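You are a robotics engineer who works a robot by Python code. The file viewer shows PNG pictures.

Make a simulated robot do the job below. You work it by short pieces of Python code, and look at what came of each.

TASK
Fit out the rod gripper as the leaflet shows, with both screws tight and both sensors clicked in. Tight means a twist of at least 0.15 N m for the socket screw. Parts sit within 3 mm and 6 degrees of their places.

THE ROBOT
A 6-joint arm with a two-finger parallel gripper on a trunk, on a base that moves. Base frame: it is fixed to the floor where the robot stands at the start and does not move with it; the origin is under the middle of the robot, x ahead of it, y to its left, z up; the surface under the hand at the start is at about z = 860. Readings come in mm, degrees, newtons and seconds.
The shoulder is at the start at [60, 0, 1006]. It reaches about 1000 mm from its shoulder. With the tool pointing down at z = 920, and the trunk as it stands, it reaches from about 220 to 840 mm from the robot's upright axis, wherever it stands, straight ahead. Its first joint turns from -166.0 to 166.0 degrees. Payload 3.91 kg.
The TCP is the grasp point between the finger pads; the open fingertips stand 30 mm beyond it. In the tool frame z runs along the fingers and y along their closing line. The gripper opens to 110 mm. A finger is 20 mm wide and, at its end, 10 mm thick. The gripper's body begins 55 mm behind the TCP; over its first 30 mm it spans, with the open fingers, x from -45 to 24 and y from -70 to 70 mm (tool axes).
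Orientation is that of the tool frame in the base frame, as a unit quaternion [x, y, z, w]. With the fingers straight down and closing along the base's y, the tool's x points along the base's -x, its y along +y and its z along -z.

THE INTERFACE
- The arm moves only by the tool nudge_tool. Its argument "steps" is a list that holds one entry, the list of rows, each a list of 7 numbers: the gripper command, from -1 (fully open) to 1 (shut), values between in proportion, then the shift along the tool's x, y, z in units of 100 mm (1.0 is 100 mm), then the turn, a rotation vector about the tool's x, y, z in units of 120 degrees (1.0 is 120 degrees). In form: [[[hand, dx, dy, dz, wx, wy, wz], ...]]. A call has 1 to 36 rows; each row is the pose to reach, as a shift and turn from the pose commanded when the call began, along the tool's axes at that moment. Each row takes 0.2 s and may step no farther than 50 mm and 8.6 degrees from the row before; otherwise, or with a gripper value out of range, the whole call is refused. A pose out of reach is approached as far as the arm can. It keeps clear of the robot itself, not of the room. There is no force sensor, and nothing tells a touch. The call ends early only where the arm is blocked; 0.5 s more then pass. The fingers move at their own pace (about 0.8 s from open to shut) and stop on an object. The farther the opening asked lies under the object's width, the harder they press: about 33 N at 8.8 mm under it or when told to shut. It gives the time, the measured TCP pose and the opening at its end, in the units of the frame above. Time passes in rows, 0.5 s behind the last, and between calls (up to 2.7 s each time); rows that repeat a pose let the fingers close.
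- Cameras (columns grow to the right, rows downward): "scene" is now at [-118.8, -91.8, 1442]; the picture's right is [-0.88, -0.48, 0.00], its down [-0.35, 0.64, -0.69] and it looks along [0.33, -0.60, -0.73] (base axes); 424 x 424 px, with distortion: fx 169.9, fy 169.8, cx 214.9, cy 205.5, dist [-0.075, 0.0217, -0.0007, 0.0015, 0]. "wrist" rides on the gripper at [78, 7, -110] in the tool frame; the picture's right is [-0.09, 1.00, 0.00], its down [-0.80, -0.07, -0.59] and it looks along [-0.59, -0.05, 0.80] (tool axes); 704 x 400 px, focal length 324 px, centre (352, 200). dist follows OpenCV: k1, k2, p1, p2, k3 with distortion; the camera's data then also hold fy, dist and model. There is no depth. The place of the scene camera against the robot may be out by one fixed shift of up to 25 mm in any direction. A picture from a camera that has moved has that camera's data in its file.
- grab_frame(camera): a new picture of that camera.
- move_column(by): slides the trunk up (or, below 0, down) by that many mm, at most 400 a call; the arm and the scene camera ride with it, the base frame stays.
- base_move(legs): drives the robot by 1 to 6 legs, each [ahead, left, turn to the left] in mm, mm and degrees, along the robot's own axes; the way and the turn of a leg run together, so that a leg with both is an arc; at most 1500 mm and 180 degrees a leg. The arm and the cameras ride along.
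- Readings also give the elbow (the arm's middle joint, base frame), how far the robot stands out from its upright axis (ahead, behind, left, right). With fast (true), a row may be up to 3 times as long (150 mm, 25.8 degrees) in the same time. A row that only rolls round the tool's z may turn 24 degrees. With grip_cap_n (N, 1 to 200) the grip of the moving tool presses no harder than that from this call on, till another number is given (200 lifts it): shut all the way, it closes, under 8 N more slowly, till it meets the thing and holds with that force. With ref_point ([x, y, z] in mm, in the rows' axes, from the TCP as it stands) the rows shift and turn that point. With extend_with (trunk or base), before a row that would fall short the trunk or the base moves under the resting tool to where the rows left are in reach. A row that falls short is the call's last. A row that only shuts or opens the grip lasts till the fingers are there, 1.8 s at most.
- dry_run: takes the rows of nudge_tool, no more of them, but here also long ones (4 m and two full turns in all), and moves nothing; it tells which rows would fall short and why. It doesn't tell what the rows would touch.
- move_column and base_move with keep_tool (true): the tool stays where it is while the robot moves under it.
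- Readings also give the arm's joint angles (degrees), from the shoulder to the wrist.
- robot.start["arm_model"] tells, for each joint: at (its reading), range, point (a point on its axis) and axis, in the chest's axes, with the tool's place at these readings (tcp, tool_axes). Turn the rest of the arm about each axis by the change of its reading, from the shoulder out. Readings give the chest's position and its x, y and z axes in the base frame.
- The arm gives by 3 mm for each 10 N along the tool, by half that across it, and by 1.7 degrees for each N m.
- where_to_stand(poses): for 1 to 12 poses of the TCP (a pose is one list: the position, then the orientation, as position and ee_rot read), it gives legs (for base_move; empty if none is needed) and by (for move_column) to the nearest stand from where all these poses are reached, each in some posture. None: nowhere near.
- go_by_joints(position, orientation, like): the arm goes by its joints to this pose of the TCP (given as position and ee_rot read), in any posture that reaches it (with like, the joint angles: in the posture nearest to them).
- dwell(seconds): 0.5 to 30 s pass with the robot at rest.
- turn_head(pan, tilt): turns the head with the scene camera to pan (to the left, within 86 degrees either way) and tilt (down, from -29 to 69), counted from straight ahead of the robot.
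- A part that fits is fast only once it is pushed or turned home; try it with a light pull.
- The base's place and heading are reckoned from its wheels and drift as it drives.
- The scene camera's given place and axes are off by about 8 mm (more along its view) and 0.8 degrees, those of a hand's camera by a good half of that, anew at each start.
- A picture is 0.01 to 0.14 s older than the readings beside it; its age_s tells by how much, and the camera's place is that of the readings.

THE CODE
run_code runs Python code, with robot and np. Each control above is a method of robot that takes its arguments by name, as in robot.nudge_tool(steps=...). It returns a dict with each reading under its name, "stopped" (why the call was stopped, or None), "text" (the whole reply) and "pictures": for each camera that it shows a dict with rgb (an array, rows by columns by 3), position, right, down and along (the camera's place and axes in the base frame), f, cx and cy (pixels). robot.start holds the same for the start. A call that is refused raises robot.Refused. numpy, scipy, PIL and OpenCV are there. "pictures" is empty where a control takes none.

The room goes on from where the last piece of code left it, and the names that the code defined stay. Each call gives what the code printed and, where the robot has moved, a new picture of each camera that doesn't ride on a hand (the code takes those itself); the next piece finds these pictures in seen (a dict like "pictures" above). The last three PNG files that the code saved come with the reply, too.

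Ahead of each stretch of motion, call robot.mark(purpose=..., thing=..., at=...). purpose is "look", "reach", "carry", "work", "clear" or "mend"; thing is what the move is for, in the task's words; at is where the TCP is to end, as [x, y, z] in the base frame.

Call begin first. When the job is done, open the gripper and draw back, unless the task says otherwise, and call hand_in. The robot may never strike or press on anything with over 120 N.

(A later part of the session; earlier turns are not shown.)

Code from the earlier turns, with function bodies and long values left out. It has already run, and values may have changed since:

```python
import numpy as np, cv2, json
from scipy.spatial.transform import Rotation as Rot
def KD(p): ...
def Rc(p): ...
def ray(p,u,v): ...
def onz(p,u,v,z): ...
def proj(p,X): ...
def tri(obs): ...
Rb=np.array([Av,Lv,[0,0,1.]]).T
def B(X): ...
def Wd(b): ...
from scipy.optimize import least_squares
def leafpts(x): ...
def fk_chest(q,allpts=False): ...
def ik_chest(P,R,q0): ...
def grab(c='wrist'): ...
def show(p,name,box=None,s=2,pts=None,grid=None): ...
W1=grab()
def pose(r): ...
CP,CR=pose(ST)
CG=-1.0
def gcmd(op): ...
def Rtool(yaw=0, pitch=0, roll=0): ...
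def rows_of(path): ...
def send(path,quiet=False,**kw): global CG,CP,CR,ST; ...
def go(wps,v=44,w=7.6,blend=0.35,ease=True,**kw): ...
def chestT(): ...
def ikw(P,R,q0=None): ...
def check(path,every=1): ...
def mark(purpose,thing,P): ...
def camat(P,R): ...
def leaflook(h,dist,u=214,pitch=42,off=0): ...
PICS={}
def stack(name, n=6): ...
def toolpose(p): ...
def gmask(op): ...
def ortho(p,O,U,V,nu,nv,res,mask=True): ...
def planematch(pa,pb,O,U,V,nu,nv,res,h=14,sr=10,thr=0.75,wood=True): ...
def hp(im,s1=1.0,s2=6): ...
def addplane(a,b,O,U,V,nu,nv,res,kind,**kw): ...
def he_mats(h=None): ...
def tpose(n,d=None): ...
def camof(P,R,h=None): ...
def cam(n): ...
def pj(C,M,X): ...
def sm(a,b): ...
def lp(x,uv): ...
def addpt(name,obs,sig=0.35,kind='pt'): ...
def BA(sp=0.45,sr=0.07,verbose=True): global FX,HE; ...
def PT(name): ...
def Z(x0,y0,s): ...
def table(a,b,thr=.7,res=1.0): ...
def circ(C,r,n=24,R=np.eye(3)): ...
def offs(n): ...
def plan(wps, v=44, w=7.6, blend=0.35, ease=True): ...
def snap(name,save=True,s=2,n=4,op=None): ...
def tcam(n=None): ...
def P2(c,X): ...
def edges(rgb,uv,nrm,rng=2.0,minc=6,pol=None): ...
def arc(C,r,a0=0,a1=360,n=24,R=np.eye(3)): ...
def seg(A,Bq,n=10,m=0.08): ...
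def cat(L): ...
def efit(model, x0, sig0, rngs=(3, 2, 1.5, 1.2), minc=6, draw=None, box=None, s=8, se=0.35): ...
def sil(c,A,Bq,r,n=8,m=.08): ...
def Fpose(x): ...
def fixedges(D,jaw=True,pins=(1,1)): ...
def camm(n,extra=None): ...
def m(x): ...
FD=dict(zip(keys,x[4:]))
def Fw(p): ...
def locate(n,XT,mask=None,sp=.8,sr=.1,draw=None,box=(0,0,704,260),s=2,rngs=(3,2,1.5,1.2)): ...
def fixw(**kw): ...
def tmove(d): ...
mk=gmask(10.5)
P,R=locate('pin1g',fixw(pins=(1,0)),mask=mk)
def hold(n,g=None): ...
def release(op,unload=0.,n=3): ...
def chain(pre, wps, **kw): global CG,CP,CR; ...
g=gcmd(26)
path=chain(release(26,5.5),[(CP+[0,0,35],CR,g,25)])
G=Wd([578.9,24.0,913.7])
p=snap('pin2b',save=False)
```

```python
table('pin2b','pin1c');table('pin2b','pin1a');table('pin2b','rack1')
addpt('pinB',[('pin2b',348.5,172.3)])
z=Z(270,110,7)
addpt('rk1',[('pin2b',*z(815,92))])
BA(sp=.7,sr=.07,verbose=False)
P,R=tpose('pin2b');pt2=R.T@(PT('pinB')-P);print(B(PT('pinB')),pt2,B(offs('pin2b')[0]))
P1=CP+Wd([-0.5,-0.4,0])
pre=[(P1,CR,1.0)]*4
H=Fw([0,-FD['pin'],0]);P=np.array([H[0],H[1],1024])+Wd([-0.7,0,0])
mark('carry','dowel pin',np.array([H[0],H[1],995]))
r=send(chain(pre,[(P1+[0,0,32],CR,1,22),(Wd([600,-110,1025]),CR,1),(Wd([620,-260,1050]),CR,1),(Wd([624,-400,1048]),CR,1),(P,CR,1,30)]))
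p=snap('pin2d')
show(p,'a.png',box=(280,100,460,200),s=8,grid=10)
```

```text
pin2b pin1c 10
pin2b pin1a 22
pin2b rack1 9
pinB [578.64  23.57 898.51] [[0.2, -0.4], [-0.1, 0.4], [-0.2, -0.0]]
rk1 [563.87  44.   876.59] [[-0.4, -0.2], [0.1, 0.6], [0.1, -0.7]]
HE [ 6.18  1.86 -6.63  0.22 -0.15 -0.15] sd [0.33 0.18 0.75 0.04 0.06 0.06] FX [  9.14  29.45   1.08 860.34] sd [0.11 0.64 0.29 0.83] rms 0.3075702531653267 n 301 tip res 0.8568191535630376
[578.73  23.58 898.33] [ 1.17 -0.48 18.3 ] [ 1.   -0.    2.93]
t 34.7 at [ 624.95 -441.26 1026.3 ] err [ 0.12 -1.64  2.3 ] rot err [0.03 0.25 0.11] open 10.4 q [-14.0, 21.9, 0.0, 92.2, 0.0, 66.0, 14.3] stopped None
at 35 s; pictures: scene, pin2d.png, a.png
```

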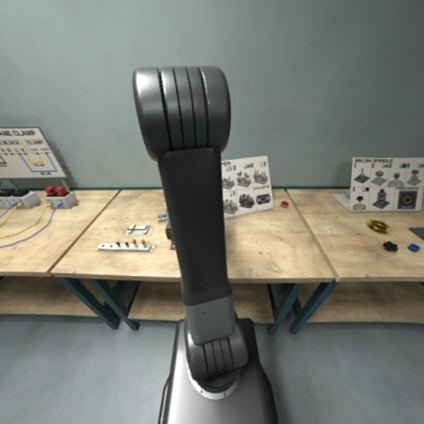

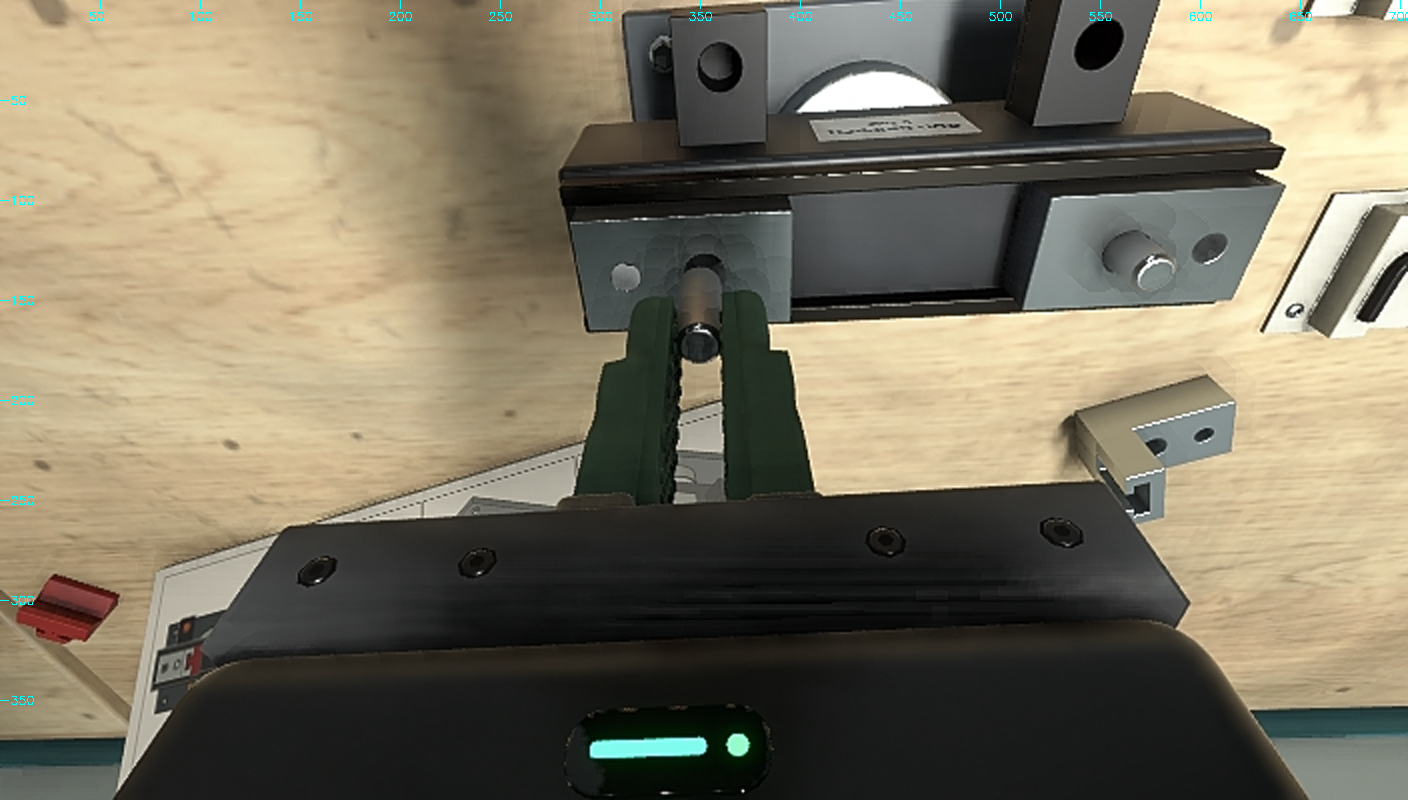

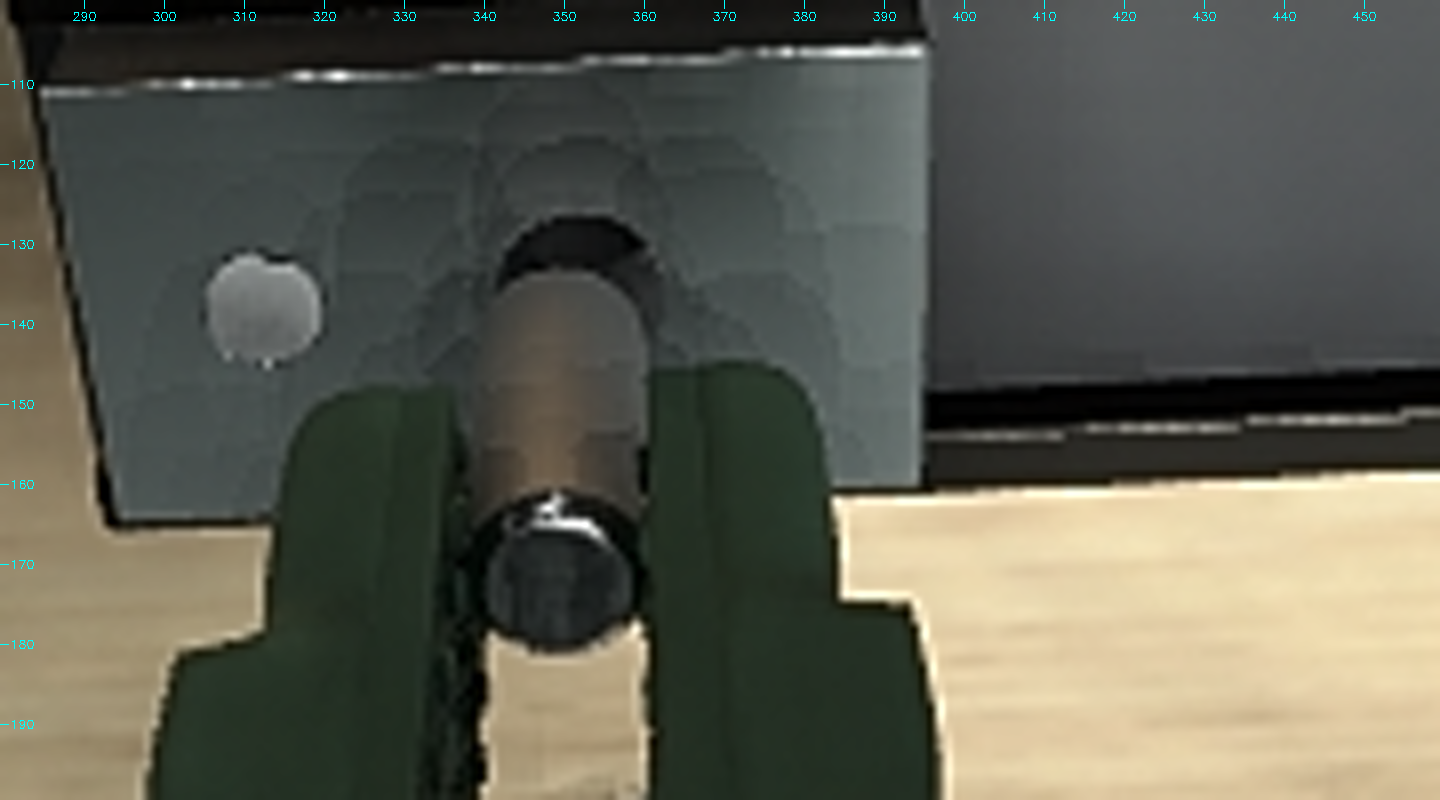

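```python
mk=gmask(10.5);mk[130:200,335:365]=0
P,R=locate('pin2d',fixw(pins=(1,0)),mask=mk)
h=R.T@(Fw([0,-FD['pin'],0])-P);print('hole in tool',h,B(offs('pin2d')[0]))
c=tcam('pin2d')
xt=efit(lambda x:[(c,*arc([x[0],x[1],18.4],x[2],0,360,30))],[.5,-.2,4.5],[2,2,.5])
def m(x):
    A=np.array([x[1],x[0],51.4])
    return [(c,*cat([arc(A,x[2],-50,50,12)]+sil(c,A,A-[0,0,9],x[2],4)))]
xb=efit(m,[0,.5,5.9],[1,2,.1],draw='a.png',box=(320,110,380,195),s=12)
d=h[:2]-[xb[1],xb[0]];print(d)
if np.abs(d).max()<2.5:
    P1=tmove([d[0],d[1],0]);dz=h[2]-33.7
    r=go([(P1+[0,0,-(h[2]-57)],CR,1,5),(P1+[0,0,-(h[2]-47)],CR,1,4),(P1+[0,0,-dz-4],CR,1,6)],ease=False)
    p=snap('pin2f',save=False)
    P,R=locate('pin2f',fixw(pins=(0,0)),mask=mk)
    print('hole in tool',R.T@(Fw([0,-FD['pin'],0])-P),B(offs('pin2f')[0]))
    show(p,'b.png',box=(290,110,420,200),s=9,grid=10)
```

```text
fit [-0.74  0.63  0.35  0.05  0.02  0.06] sd [0.11 0.12 0.17 0.07 0.07 0.03] n 105 med 0.16
hole in tool [-0.79  0.89 62.32] [ 0.01 -1.2   1.28]
fit [ 0.47 -0.06  4.57] sd [0.06 0.06 0.04] n 30 med 0.2
fit [-0.19  0.48  5.94] sd [0.1  0.12 0.08] n 16 med 0.1
[-1.27  1.08]
t 36.3 at [ 626.08 -439.13  997.1 ] err [-0.02 -0.58  5.72] rot err [-0.04  0.11  0.11] open 10.4 q [-14.3, 24.4, 0.0, 94.3, 0.0, 61.3, 14.6] stopped None
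fit [-1.16 -0.12  0.19 -0.01  0.09  0.04] sd [0.08 0.09 0.14 0.07 0.06 0.03] n 97 med 0.13
hole in tool [ 0.56 -0.53 34.03] [-0.07 -0.67  5.62]
at 36 s; pictures: scene, a.png, b.png
```

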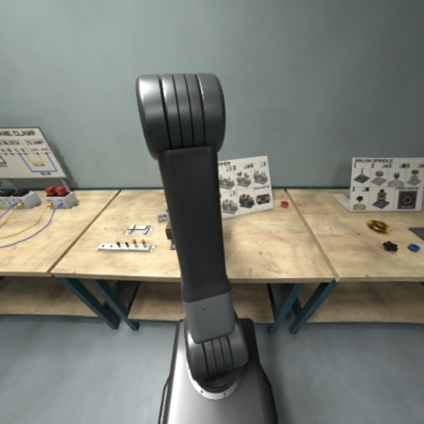

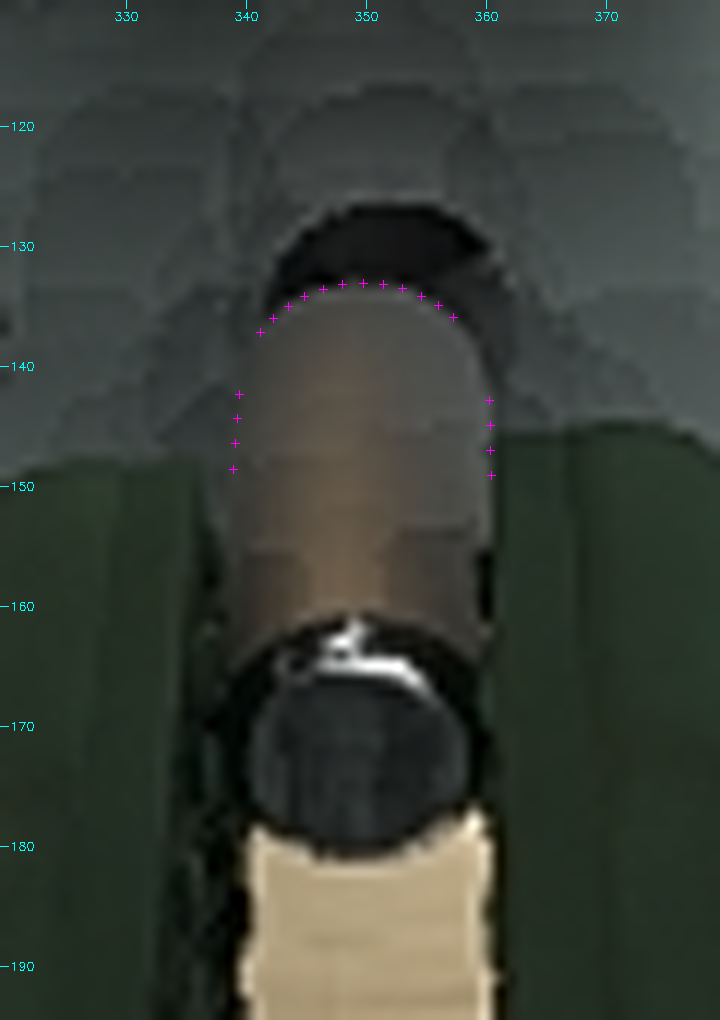

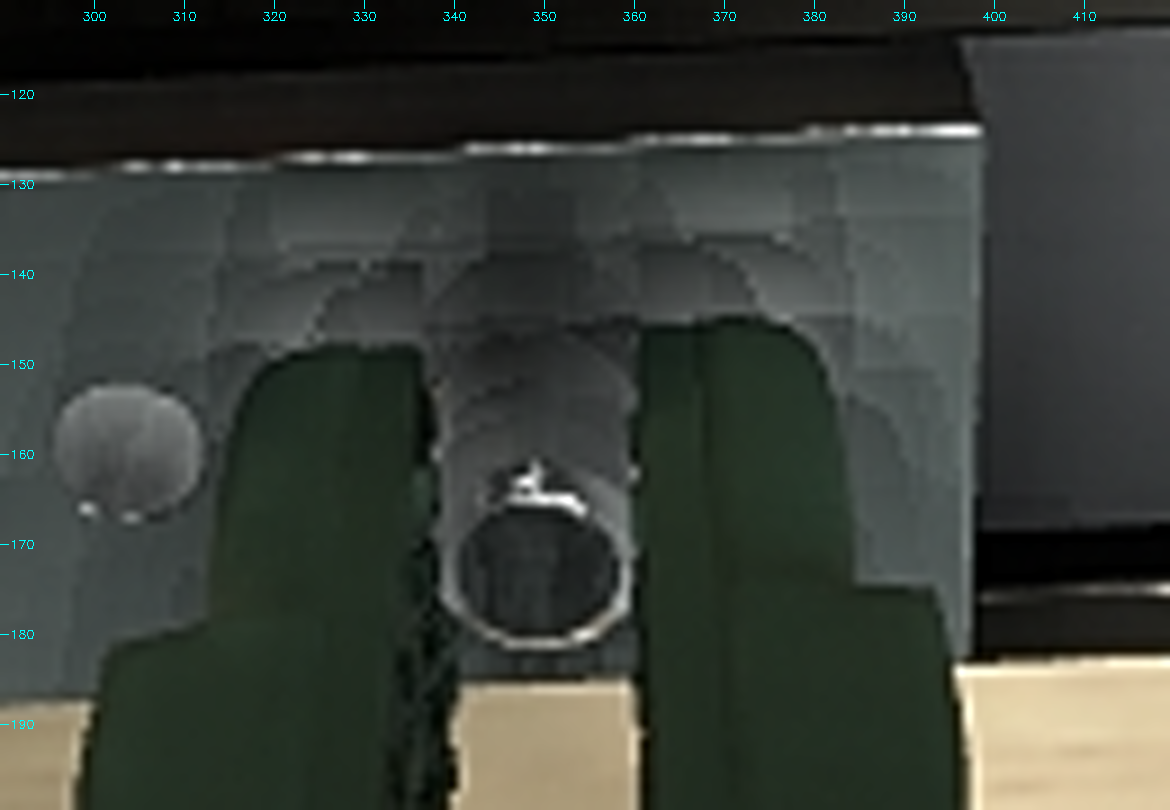

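```python
show(PICS['pin1d'],'a.png',box=(410,180,510,255),s=12,grid=10)
show(PICS['pin2d'],'b.png',box=(525,180,625,270),s=11,grid=10)
show(W1,'c.png',box=(545,120,704,290),s=7,grid=10)
```

```text
at 36 s; pictures: a.png, b.png, c.png
```

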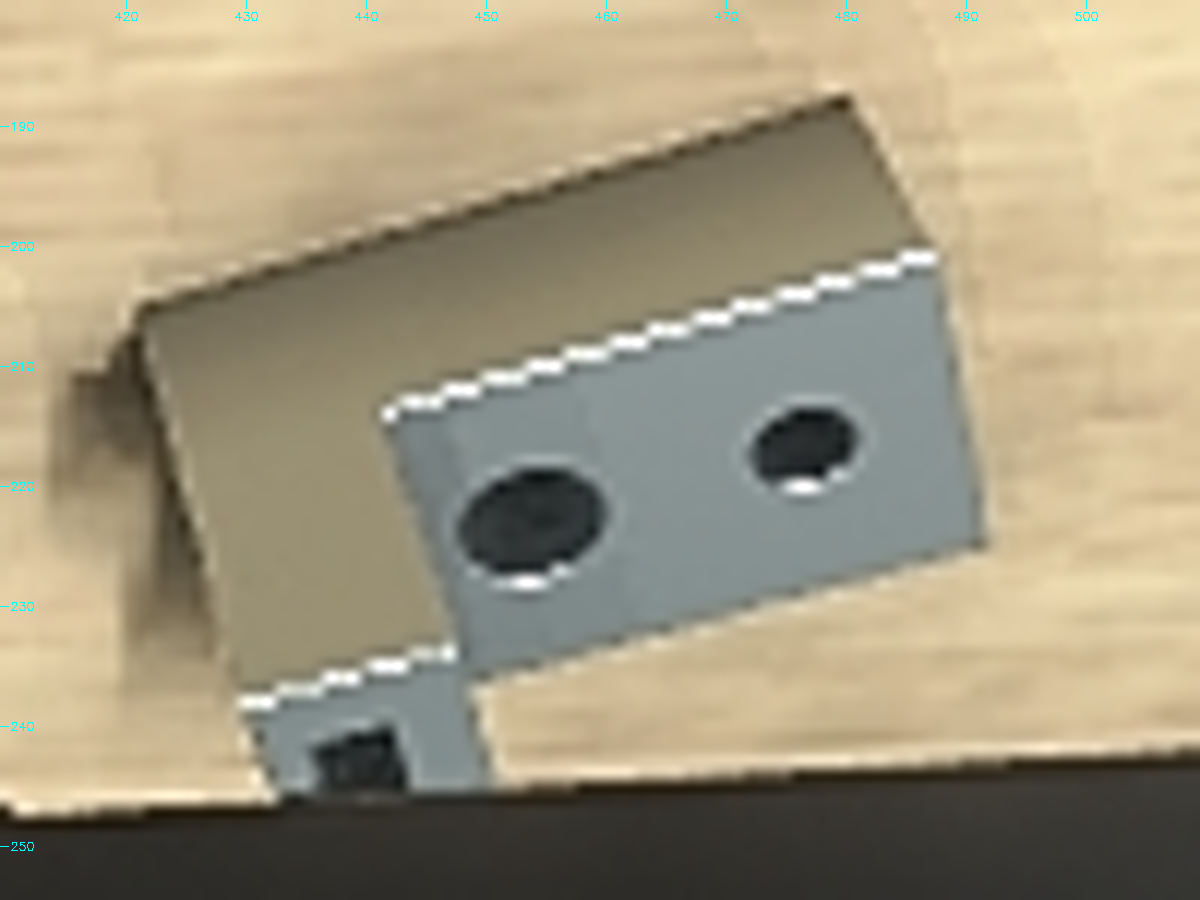

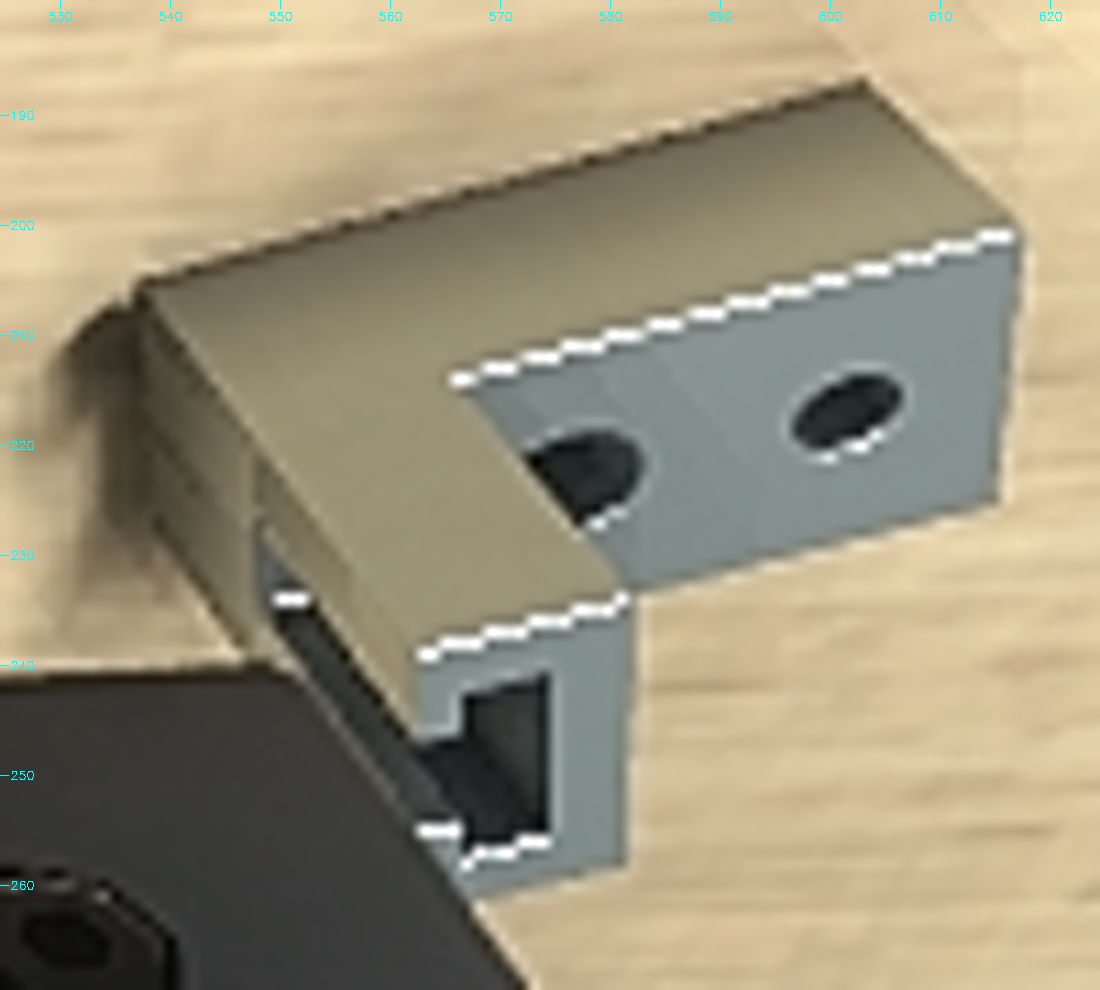

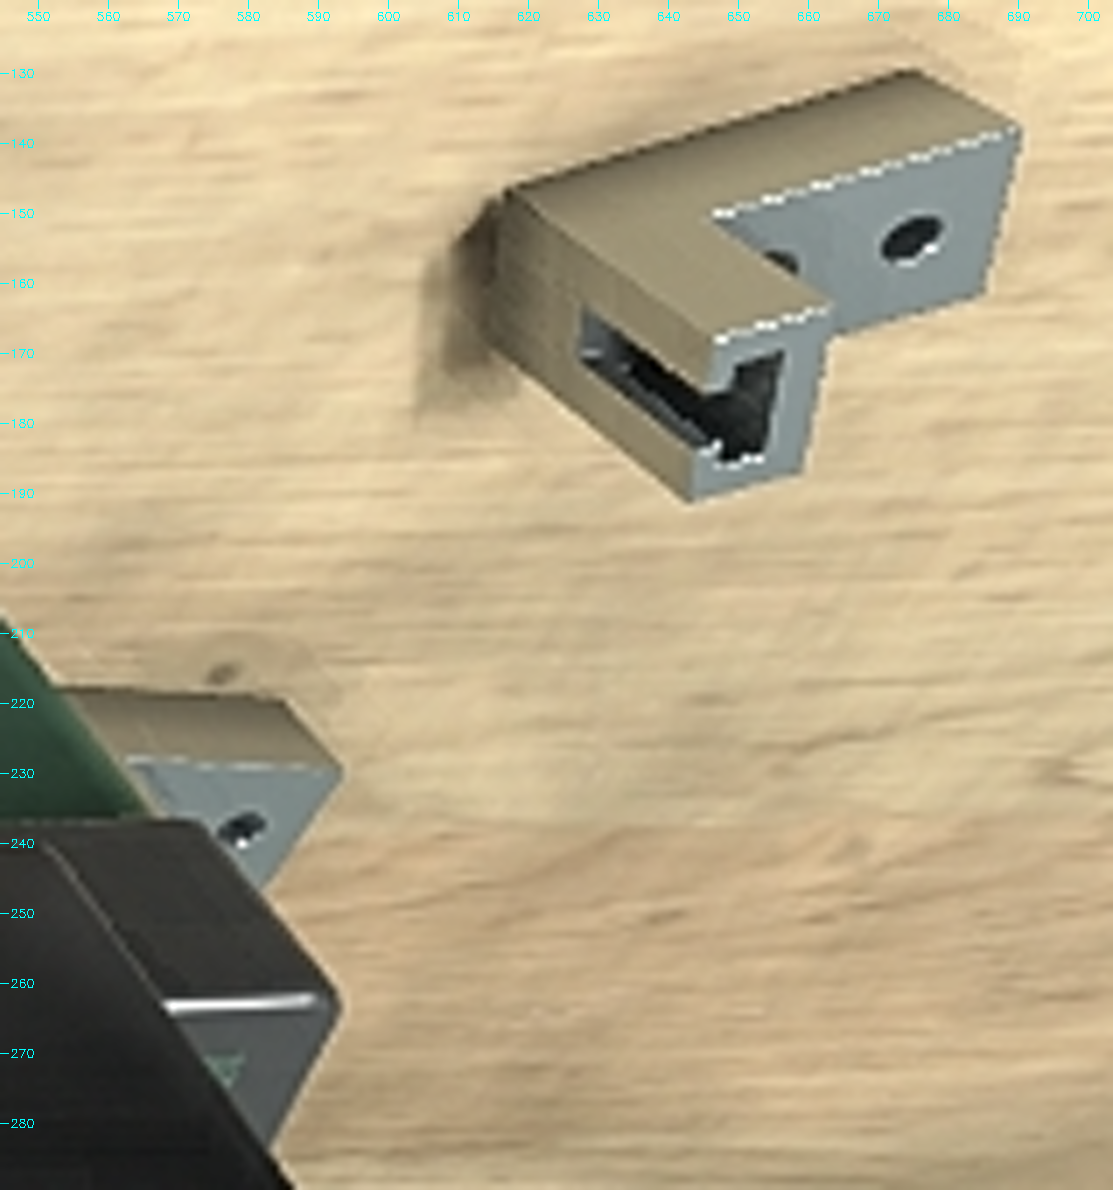

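```python
za=Z(410,180,12);zb=Z(525,180,11);zc=Z(545,120,7)
GD=dict(xo=37.7,xi=-25.9,w=17.7,hb=25.,xu=-8.,hu=58.,xs=23.9,wn=6.,ws=12.,s0=-21.5,s1=-14.,zs=28.,rp=6.5,rs=4.5)
gk=list(GD)
def gpt(D,n):
    T=dict(bo=(D['xo'],D['w'],0),bi=(D['xi'],D['w'],0),to=(D['xo'],D['w'],D['hb']),tof=(D['xo'],-D['w'],D['hb']),tu=(D['xu'],D['w'],D['hb']),
      uo=(D['xu'],D['w'],D['hu']),ui=(D['xi'],D['w'],D['hu']),uof=(D['xu'],-D['w'],D['hu']),uif=(D['xi'],-D['w'],D['hu']),pin=(0,0,D['hb']),scr=(D['xs'],0,D['hb']),
      s1=(D['s1'],D['ws'],D['hu']),s0=(D['s0'],D['ws'],D['hu']),s1f=(D['s1'],-D['ws'],D['hu']),n=(D['xi'],D['wn'],D['hu']),nf=(D['xi'],-D['wn'],D['hu']),fl=(D['xi'],D['wn'],D['zs']),flf=(D['xi'],-D['wn'],D['zs']))
    return np.array(T[n],float)
ob=[('pin1d',za,dict(bo=(850,92),bi=(135,304),to=(938,255),tof=(988,546),tu=(382,410),uo=(460,650),ui=(237,703),pin=(532,523),scr=(805,446),s1=(393,727),s0=(312,742))),
    ('pin2d',zb,dict(bo=(865,78),bi=(137,287),to=(1022,230),tof=(1000,498),tu=(448,378),uo=(635,595),ui=(417,655),uof=(627,862),scr=(847,412),s1=(551,672),s0=(463,696),s1f=(551,842),n=(415,748),nf=(415,832))),
    ('w1',zc,dict(bo=(912,67),bi=(505,188),to=(1023,128),tof=(985,295),tu=(710,213),uo=(833,305),ui=(712,340),uof=(804,472),uif=(690,502),scr=(912,240),s1=(785,349),s1f=(765,458),n=(705,395),nf=(697,453),fl=(585,300),flf=(578,358)))]
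def Gpose(x,z=860.3): return Wd([x[0],x[1],z]),Rb@Rot.from_euler('z',x[2],degrees=True).as_matrix()
def f(x):
    D=dict(zip(gk,x[4:]));o,R=Gpose(x,x[3])
    return np.r_[np.concatenate([P2(cam(n),o+R@gpt(D,k))-z(*px) for n,z,d in ob for k,px in d.items()])/.5,(x[4:]-[GD[k] for k in gk])/5,(x[3]-860.3)/.5]
s=least_squares(f,[775,-200,105,860.3]+[GD[k] for k in gk]);GD=dict(zip(gk,s.x[4:]));G1=s.x[:3].copy()
print(s.x[:4],{k:round(float(v),1) for k,v in GD.items()},np.abs(s.fun).max()*.5)
c=cam('w1')
o2=onz(c,*zc(241,828),860.3+GD['hb']);a_=onz(c,*zc(128,758),860.3+GD['hb']);b_=onz(c,*zc(343,768),860.3+GD['hb'])
print(B(o2),B(a_),B(b_),np.degrees(np.arctan2(*B(b_-a_)[1::-1])))
```

```text
[ 781.26 -217.69  107.15  860.14] {'xo': 38.0, 'xi': -27.6, 'w': 17.7, 'hb': 23.5, 'xu': -9.8, 'hu': 53.5, 'xs': 24.2, 'wn': 6.2, 'ws': 11.3, 's0': -23.5, 's1': -16.6, 'zs': 23.2, 'rp': 6.5, 'rs': 4.5} 0.9051842091477056
[ 909.64 -264.18  883.83] [ 887.63 -293.97  883.83] [ 893.79 -248.9   883.83] 82.21810060657735
at 36 s; pictures: none, as the robot has not moved
```

```python
mark('clear','dowel pin',CP+[0,0,38])
r=send(chain(release(26,4.2),[(CP+[0,0,38],CR,gcmd(26),25)]))
p=snap('pin2h',save=False,op=26)
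g=gcmd(58)
R=Rtool(G1[2]-180);G=Wd([G1[0],G1[1],866+29.5-2])
mark('reach','finger',G)
path=plan([(Wd([700,-330,1040]),Rtool(-35),g),(G+[0,0,85],Rtool(G1[2]-180+5),g),(G+[0,0,60],R,g,25)]);check(path,4)
r=send(path)
p=snap('f1a')
```

```text
t 38.4 at [ 626.36 -437.52 1030.6 ] err [0.26 1.02 1.22] rot err [-0.04  0.11  0.11] open 25.3 q [-14.3, 21.7, 0.0, 91.6, 0.0, 66.7, 14.6] stopped None
0 [ 631. -431. 1030.] [-15.  23.   0.  91.   0.  67.  18.] 0.0
4 [ 690. -344. 1039.] [-23.  31.   0.  77.   0.  72.  54.] 0.0
8 [ 760. -246.  994.] [-29.  46.   0.  60.   0.  75.  88.] 0.0
11 [ 781. -218.  954.] [-30.  52.   0.  55.   0.  73. 103.] 0.0
t 41.8 at [ 779.87 -216.8   956.3 ] err [-1.39  0.9   2.8 ] rot err [-0.18 -0.18 -0.09] open 57.3 q [-30.1, 51.1, 0.0, 56.0, -0.2, 72.7, 103.5] stopped None
at 42 s; pictures: scene, f1a.png
```

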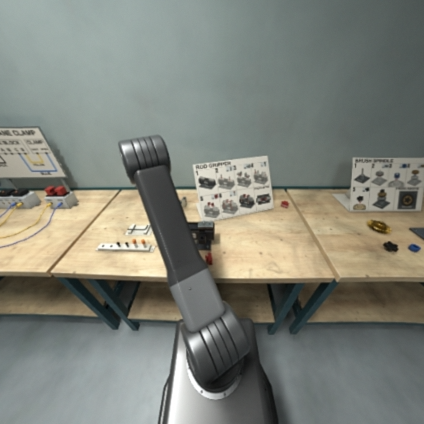

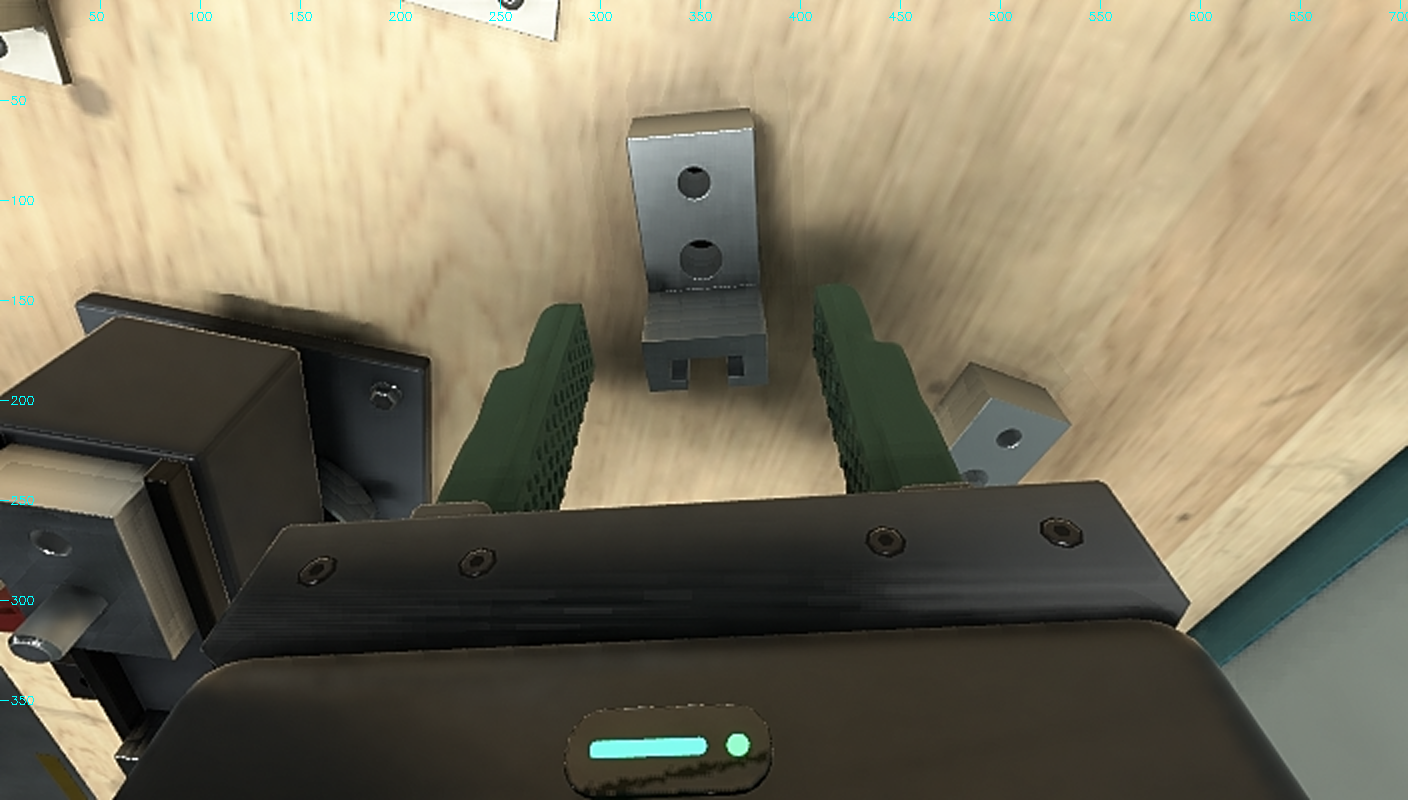

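```python
show(PICS['f1a'],'a.png',box=(295,45,405,205),s=7,grid=10)
show(PICS['f1a'],'b.png',box=(0,210,120,340),s=8,grid=10)
show(PICS['f1a'],'c.png',box=(455,170,555,250),s=10,grid=10)
for b in ('pin1d','pin2d','rack1','fix1','w1','pin1a'): table('f1a',b)
for b in ('pin1d','fix1','w1'): table('pin2d',b)
```

```text
f1a pin1d 9
f1a pin2d 1
f1a rack1 1
f1a fix1 1
f1a w1 2
f1a pin1a 6
pin2d pin1d 12
pin2d fix1 27
pin2d w1 27
at 42 s; pictures: a.png, b.png, c.png
```

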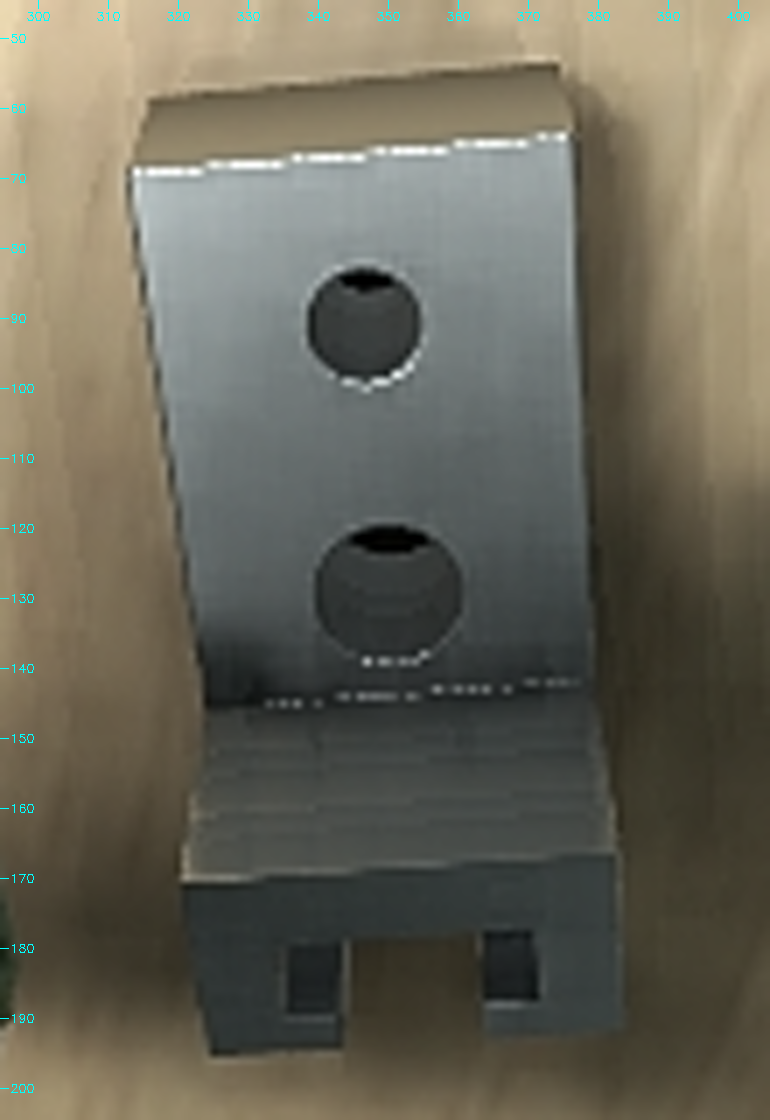

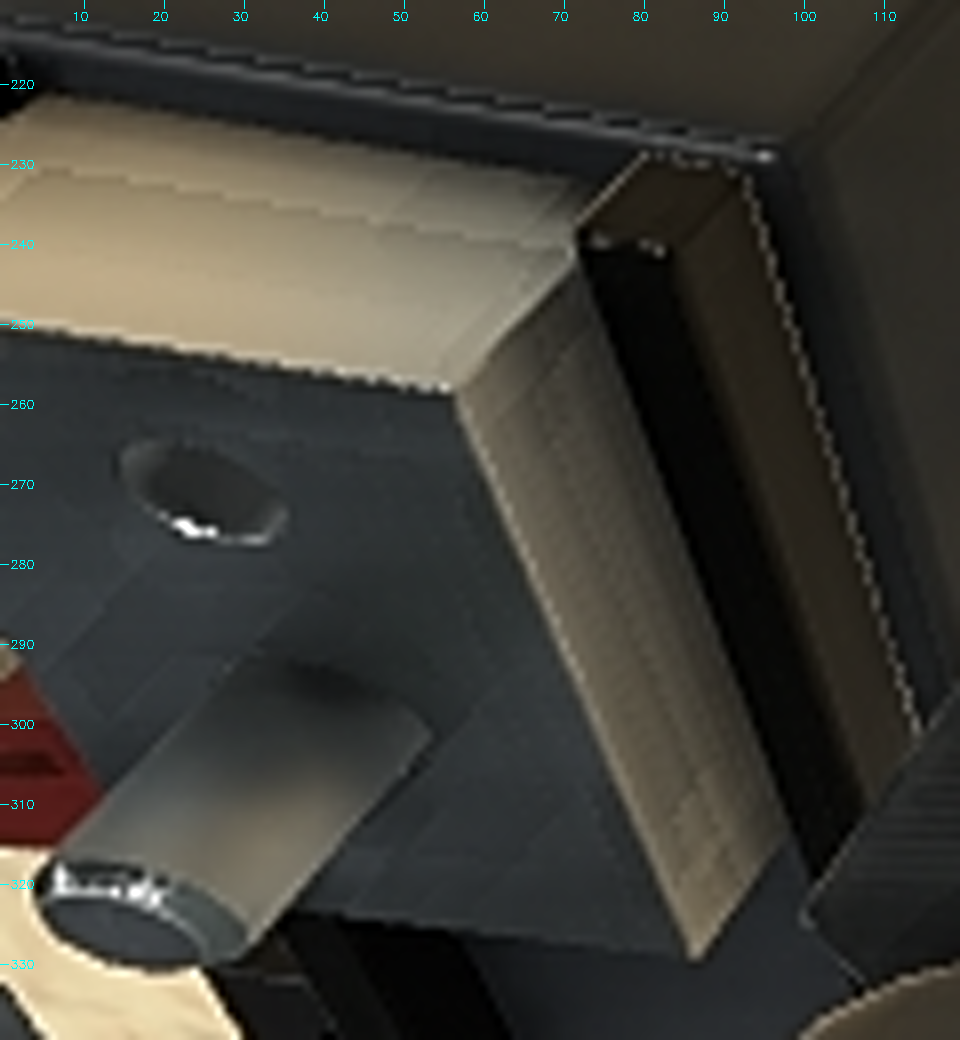

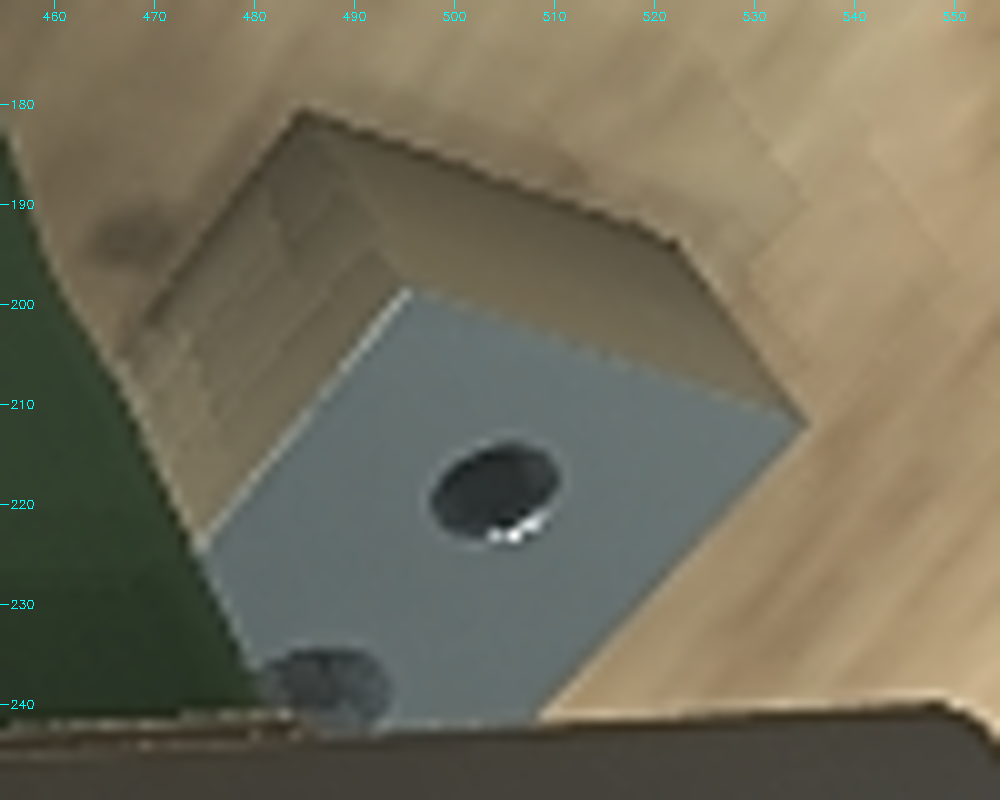

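```python
zA=Z(295,45,7);zB=Z(0,210,8);zC=Z(455,170,10)
ob.append(('f1a',zA,dict(bo=(148,99),to=(130,171),tof=(575,133),tu=(205,708),uo=(182,882),uof=(615,852),ui=(211,1056),uif=(623,1028),pin=(388,593),scr=(364,324),s1=(283,944),s1f=(538,930),s0=(288,1016),n=(344,1048),nf=(485,1038))))
for k in ('bo','to','tof','uo','pin','scr','ui','uof'):
    addpt('g1'+k,[(n,*z(*d[k])) for n,z,d in ob if k in d],sig=.4)
addpt('screwholeL',[('f1a',*zB(203,493))]);addpt('jL3',[('f1a',*zB(455,392))]);addpt('jL4',[('f1a',*zB(695,961))])
addpt('g2scr',[('f1a',*zC(495,492)),('w1',*zc(241,828))]);addpt('g2to',[('f1a',*zC(408,287)),('w1',*zc(343,768))],sig=.5)
# fixture holes in pin2d, from its edge fit
c=cam('pin2d')
for nm,q in (('screwholeR',[0,-FD['scr'],0]),('screwholeL',[0,FD['scr'],0]),('sensholeL',[FD['sx'],FD['sy'],FD['sz']]),('sensholeR',[FD['sx'],-FD['sy'],FD['sz']])):
    addpt(nm,[('pin2d',*P2(c,Fw(q)))])
BA(sp=.7,sr=.07)
```

```text
g1bo [ 752.6  -187.16  860.76] [[-0.3, 0.1], [-0.5, 0.1], [0.7, -0.2], [0.1, -0.4]]
g1to [ 753.25 -186.94  884.07] [[-0.3, 0.0], [-0.2, 0.1], [0.5, -0.1], [0.2, -0.2]]
g1tof [ 786.51 -176.61  884.18] [[0.2, -0.2], [-0.7, 0.5], [0.2, -0.0], [-0.5, -0.5]]
g1uo [ 767.05 -232.63  913.72] [[-0.4, -0.4], [-0.4, 0.3], [0.7, -0.0], [0.3, -0.2]]
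g1pin [ 780.67 -217.8   884.21] [[0.0, -0.0], [0.0, 0.0]]
g1scr [ 773.83 -194.88  884.12] [[-0.1, 0.1], [-0.3, 0.1], [0.4, -0.3], [0.2, -0.1]]
g1ui [ 772.2  -249.67  913.77] [[0.3, 0.0], [-0.7, -0.1], [0.4, -0.2], [0.2, 0.2]]
g1uof [ 800.51 -222.4   913.95] [[-0.2, 0.2], [0.2, -0.2], [0.1, -0.0]]
screwholeL [ 629.98 -292.13  962.73] [[-0.4, 0.4], [0.3, -0.2], [-0.5, 0.0]]
jL3 [ 648.21 -278.71  962.44] [[-0.5, 0.0], [0.1, 0.3], [-0.5, -0.5]]
jL4 [ 646.11 -342.07  962.87] [[0.1, -0.1], [0.5, 0.1], [-0.2, 0.6], [-0.4, -0.4], [-0.8, 0.1]]
g2scr [ 909.62 -264.18  883.83] [[0.0, 0.0], [-0.0, -0.0]]
g2to [ 894.52 -248.24  883.12] [[-0.0, -0.0], [-0.0, 0.0]]
screwholeR [ 624.79 -463.55  963.39] [[0.1, -0.1], [0.1, 0.2], [-0.1, -0.4], [-0.2, 0.2]]
screwholeL [ 629.93 -292.09  962.77] [[-0.3, 0.3], [0.3, -0.3], [-0.8, -0.0], [-0.2, 0.2]]
sensholeL [ 578.81 -321.43  929.89] [[-0.0, 0.1], [0.2, -0.1], [-0.3, 0.1], [0.2, -0.2]]
sensholeR [ 575.71 -431.16  929.97] [[0.2, -0.1], [-0.2, 0.2], [0.1, -0.2]]
HE [ 6.17  1.84 -6.62  0.21 -0.13 -0.16] sd [0.31 0.16 0.71 0.04 0.05 0.05] FX [  9.14  29.52   1.1  860.17] sd [0.1  0.63 0.28 0.76] rms 0.290583259023863 n 397 tip res 0.8742224559510419
  f1a [ 0.2   0.21  0.41  0.01  0.02 -0.07]
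  fix1 [-0.14 -0.3   1.13  0.04 -0.1   0.03]
  leaf1 [ 0.04 -0.39 -0.05 -0.01 -0.   -0.  ]
  leaf2 [-0.9   1.17 -0.56  0.01  0.02  0.01]
  pin1a [-0.4  -0.13  0.66  0.02 -0.04 -0.05]
  pin1b [-0.24  0.62 -0.2   0.01  0.02 -0.  ]
  pin1c [ 0.66 -0.77 -0.9   0.02 -0.05 -0.03]
  pin1d [-0.31  0.11 -0.21 -0.01  0.04  0.1 ]
  pin2b [-0.29  0.21  0.48  0.01  0.09 -0.04]
  pin2d [-0.61  0.64  0.56 -0.02  0.1  -0.01]
  rack1 [ 1.89 -0.64 -0.62 -0.11 -0.01  0.01]
  w1 [ 0.14 -0.67 -0.67  0.01 -0.04  0.16]
  pinholeR [ 625.38 -439.55  963.27] 0.22
  screwholeR [ 624.91 -463.59  963.23] 0.38
  sensholeL [ 578.95 -321.49  929.74] 0.27
  pinholeL [ 628.77 -315.97  963.11] 0.54
  jL1 [ 610.66 -340.98  962.46] 0.32
  jL2 [ 612.86 -277.91  961.93] 0.32
  jR1 [ 643.6  -413.89  963.33] 0.86
  blkL [ 601.06 -308.62  929.69] 0.17
  pinA [577.92 -16.43 897.43] 0.29
  pinB [578.79  23.57 898.17] 0.48
  rk1 [564.    44.01 876.42] 0.64
  rk2 [595.09  42.93 878.81] 0.02
  rk3 [ 556.75 -195.4   877.42] 0.03
  rk4 [ 556.49 -211.65  863.6 ] 0.21
  sens1 [ 573.13 -176.39  921.35] 0.65
  sens2 [ 574.06 -136.33  921.55] 0.15
  scr1 [575.75 -96.49 900.93] 0.07
  scr2 [576.84 -56.14 900.93] 0.34
  screwholeL [ 629.84 -292.09  962.85] 0.26
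  sensholeR [ 575.83 -431.25  929.91] 0.28
  jR2 [ 608.61 -413.64  962.8 ] 0.36
  jR3 [ 606.91 -476.74  962.77] 0.58
  jR4 [ 642.07 -477.74  962.8 ] 0.59
  jL3 [ 648.09 -278.67  962.67] 0.36
  jL4 [ 646.02 -342.08  962.95] 0.66
  g1bo [ 752.57 -187.13  860.64] 0.2
  g1to [ 753.21 -186.89  883.95] 0.44
  g1tof [ 786.74 -176.54  884.05] 0.61
  g1uo [ 766.94 -232.73  913.66] 0.48
  g1pin [ 780.72 -217.78  883.94] 0.07
  g1scr [ 773.8  -194.84  883.97] 0.25
  g1ui [ 772.12 -249.65  913.71] 0.38
  g1uof [ 800.53 -222.39  913.87] 0.33
  g2scr [ 909.43 -263.92  884.23] 0.1
  g2to [ 894.39 -247.97  883.55] 0.18
at 42 s; pictures: none, as the robot has not moved
```

```python
def gedges(D,view='outer',top=True,sides=True):
    w=D['w'];L=[arc([0,0,D['hb']],D['rp'],n=20),arc([D['xs'],0,D['hb']],D['rs'],n=16),
      seg([D['xo'],-w,D['hb']],[D['xo'],w,D['hb']],10),seg([D['xo'],-w,0],[D['xo'],w,0],10)]
    for s in (-1,1):
        L.append(seg([D['xo'],s*w,D['hb']],[12 if not sides else D['xu'],s*w,D['hb']],10))
        if top:
            L+=[seg([D['xu'],s*w,D['hu']],[D['xi'],s*w,D['hu']],6),seg([D['xi'],s*w,D['hu']],[D['xi'],s*D['wn'],D['hu']],5),
                seg([D['s0'],s*D['ws'],D['hu']],[D['s1'],s*D['ws'],D['hu']],3,.25),seg([D['s0'],s*D['ws'],D['hu']],[D['s0'],s*D['wn'],D['hu']],3,.25),
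                seg([D['s0'],s*D['wn'],D['hu']],[D['xi'],s*D['wn'],D['hu']],2,.3)]
    if top: L+=[seg([D['xu'],-w,D['hu']],[D['xu'],w,D['hu']],10),seg([D['s1'],-D['ws'],D['hu']],[D['s1'],D['ws'],D['hu']],8)]
    return cat(L)
def gside(D):
    w=D['w'];q=[[D['xi'],w,0],[D['xo'],w,0],[D['xo'],w,D['hb']],[D['xu'],w,D['hb']],[D['xu'],w,D['hu']],[D['xi'],w,D['hu']]]
    return cat([seg(q[i],q[(i+1)%6],8) for i in range(6)]+[arc([D['xs'],0,D['hb']],D['rs'],n=12),seg([D['xo'],w,D['hb']],[D['xo'],-w,D['hb']],6),seg([D['xu'],w,D['hu']],[D['xu'],-w,D['hu']],6)])
cs=[camm(n) for n in ('f1a','pin1d','pin2d','w1')]
def m(x):
    D=dict(zip(gk,x[4:]));o,R=Gpose(x,x[3]);out=[]
    for i,c in enumerate(cs):
        X,T=gedges(D) if i==0 else gside(D);out.append((c,X@R.T+o,T@R.T))
    return out
x=efit(m,[780.8,-217.8,107.1,860.2]+[GD[k] for k in gk],[1,1,1,.3]+[1]*len(gk),rngs=(2,1.5,1.2),draw='a.png',box=(295,45,405,205),s=7)
GD=dict(zip(gk,x[4:]));G1=x[:3].copy();ZT=x[3];print({k:round(float(v),2) for k,v in GD.items()})
o,ro=offs('f1a');print(B(o),np.degrees(ro))
Rg=Rot.from_rotvec(-ro).as_matrix()@Rtool(G1[2]-180)
G=Wd([G1[0],G1[1],ZT+6+29.5])-o
r=go([(G,Rg,CG)],v=22)
p=snap('f1b',save=False)
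o,R=Gpose(G1,ZT);X,T=gedges(GD)
P,Rt=locate('f1b',(X@R.T+o,T@R.T),draw='b.png',box=(230,60,470,260),s=5)
print('part in tool',Rt.T@(o-P),Rt.T@R)
```

```text
fit [ 780.76 -217.82  107.07  860.34   37.71  -27.77   17.7    23.42  -10.17   53.58   23.93    6.     10.51  -23.95  -16.88   23.18    6.53    4.55] sd [0.04 0.08 0.08 0.12 0.09 0.13 0.04 0.14 0.11 0.16 0.11 0.14 0.12 0.15 0.17 1.   0.06 0.05] n 293 med 0.17
{'xo': 37.71, 'xi': -27.77, 'w': 17.7, 'hb': 23.42, 'xu': -10.17, 'hu': 53.58, 'xs': 23.93, 'wn': 6.0, 'ws': 10.51, 's0': -23.95, 's1': -16.88, 'zs': 23.18, 'rp': 6.53, 'rs': 4.55}
[-0.75  0.58  1.96] [-0.36 -0.19 -0.03]
t 43.2 at [ 782.4  -219.26  895.7 ] err [ 0.89 -0.86  1.82] rot err [-0.07 -0.05 -0.05] open 57.3 q [-29.8, 55.3, 0.0, 58.3, 0.2, 66.5, 103.0] stopped None
fit [ 0.67 -0.22 -0.59 -0.02  0.   -0.07] sd [0.07 0.08 0.19 0.09 0.1  0.08] n 76 med 0.23
part in tool [ 1.2  -1.02 34.84] [[ 1.  0.  0.]
 [ 0. -1. -0.]
 [ 0.  0. -1.]]
at 43 s; pictures: scene, a.png, b.png
```

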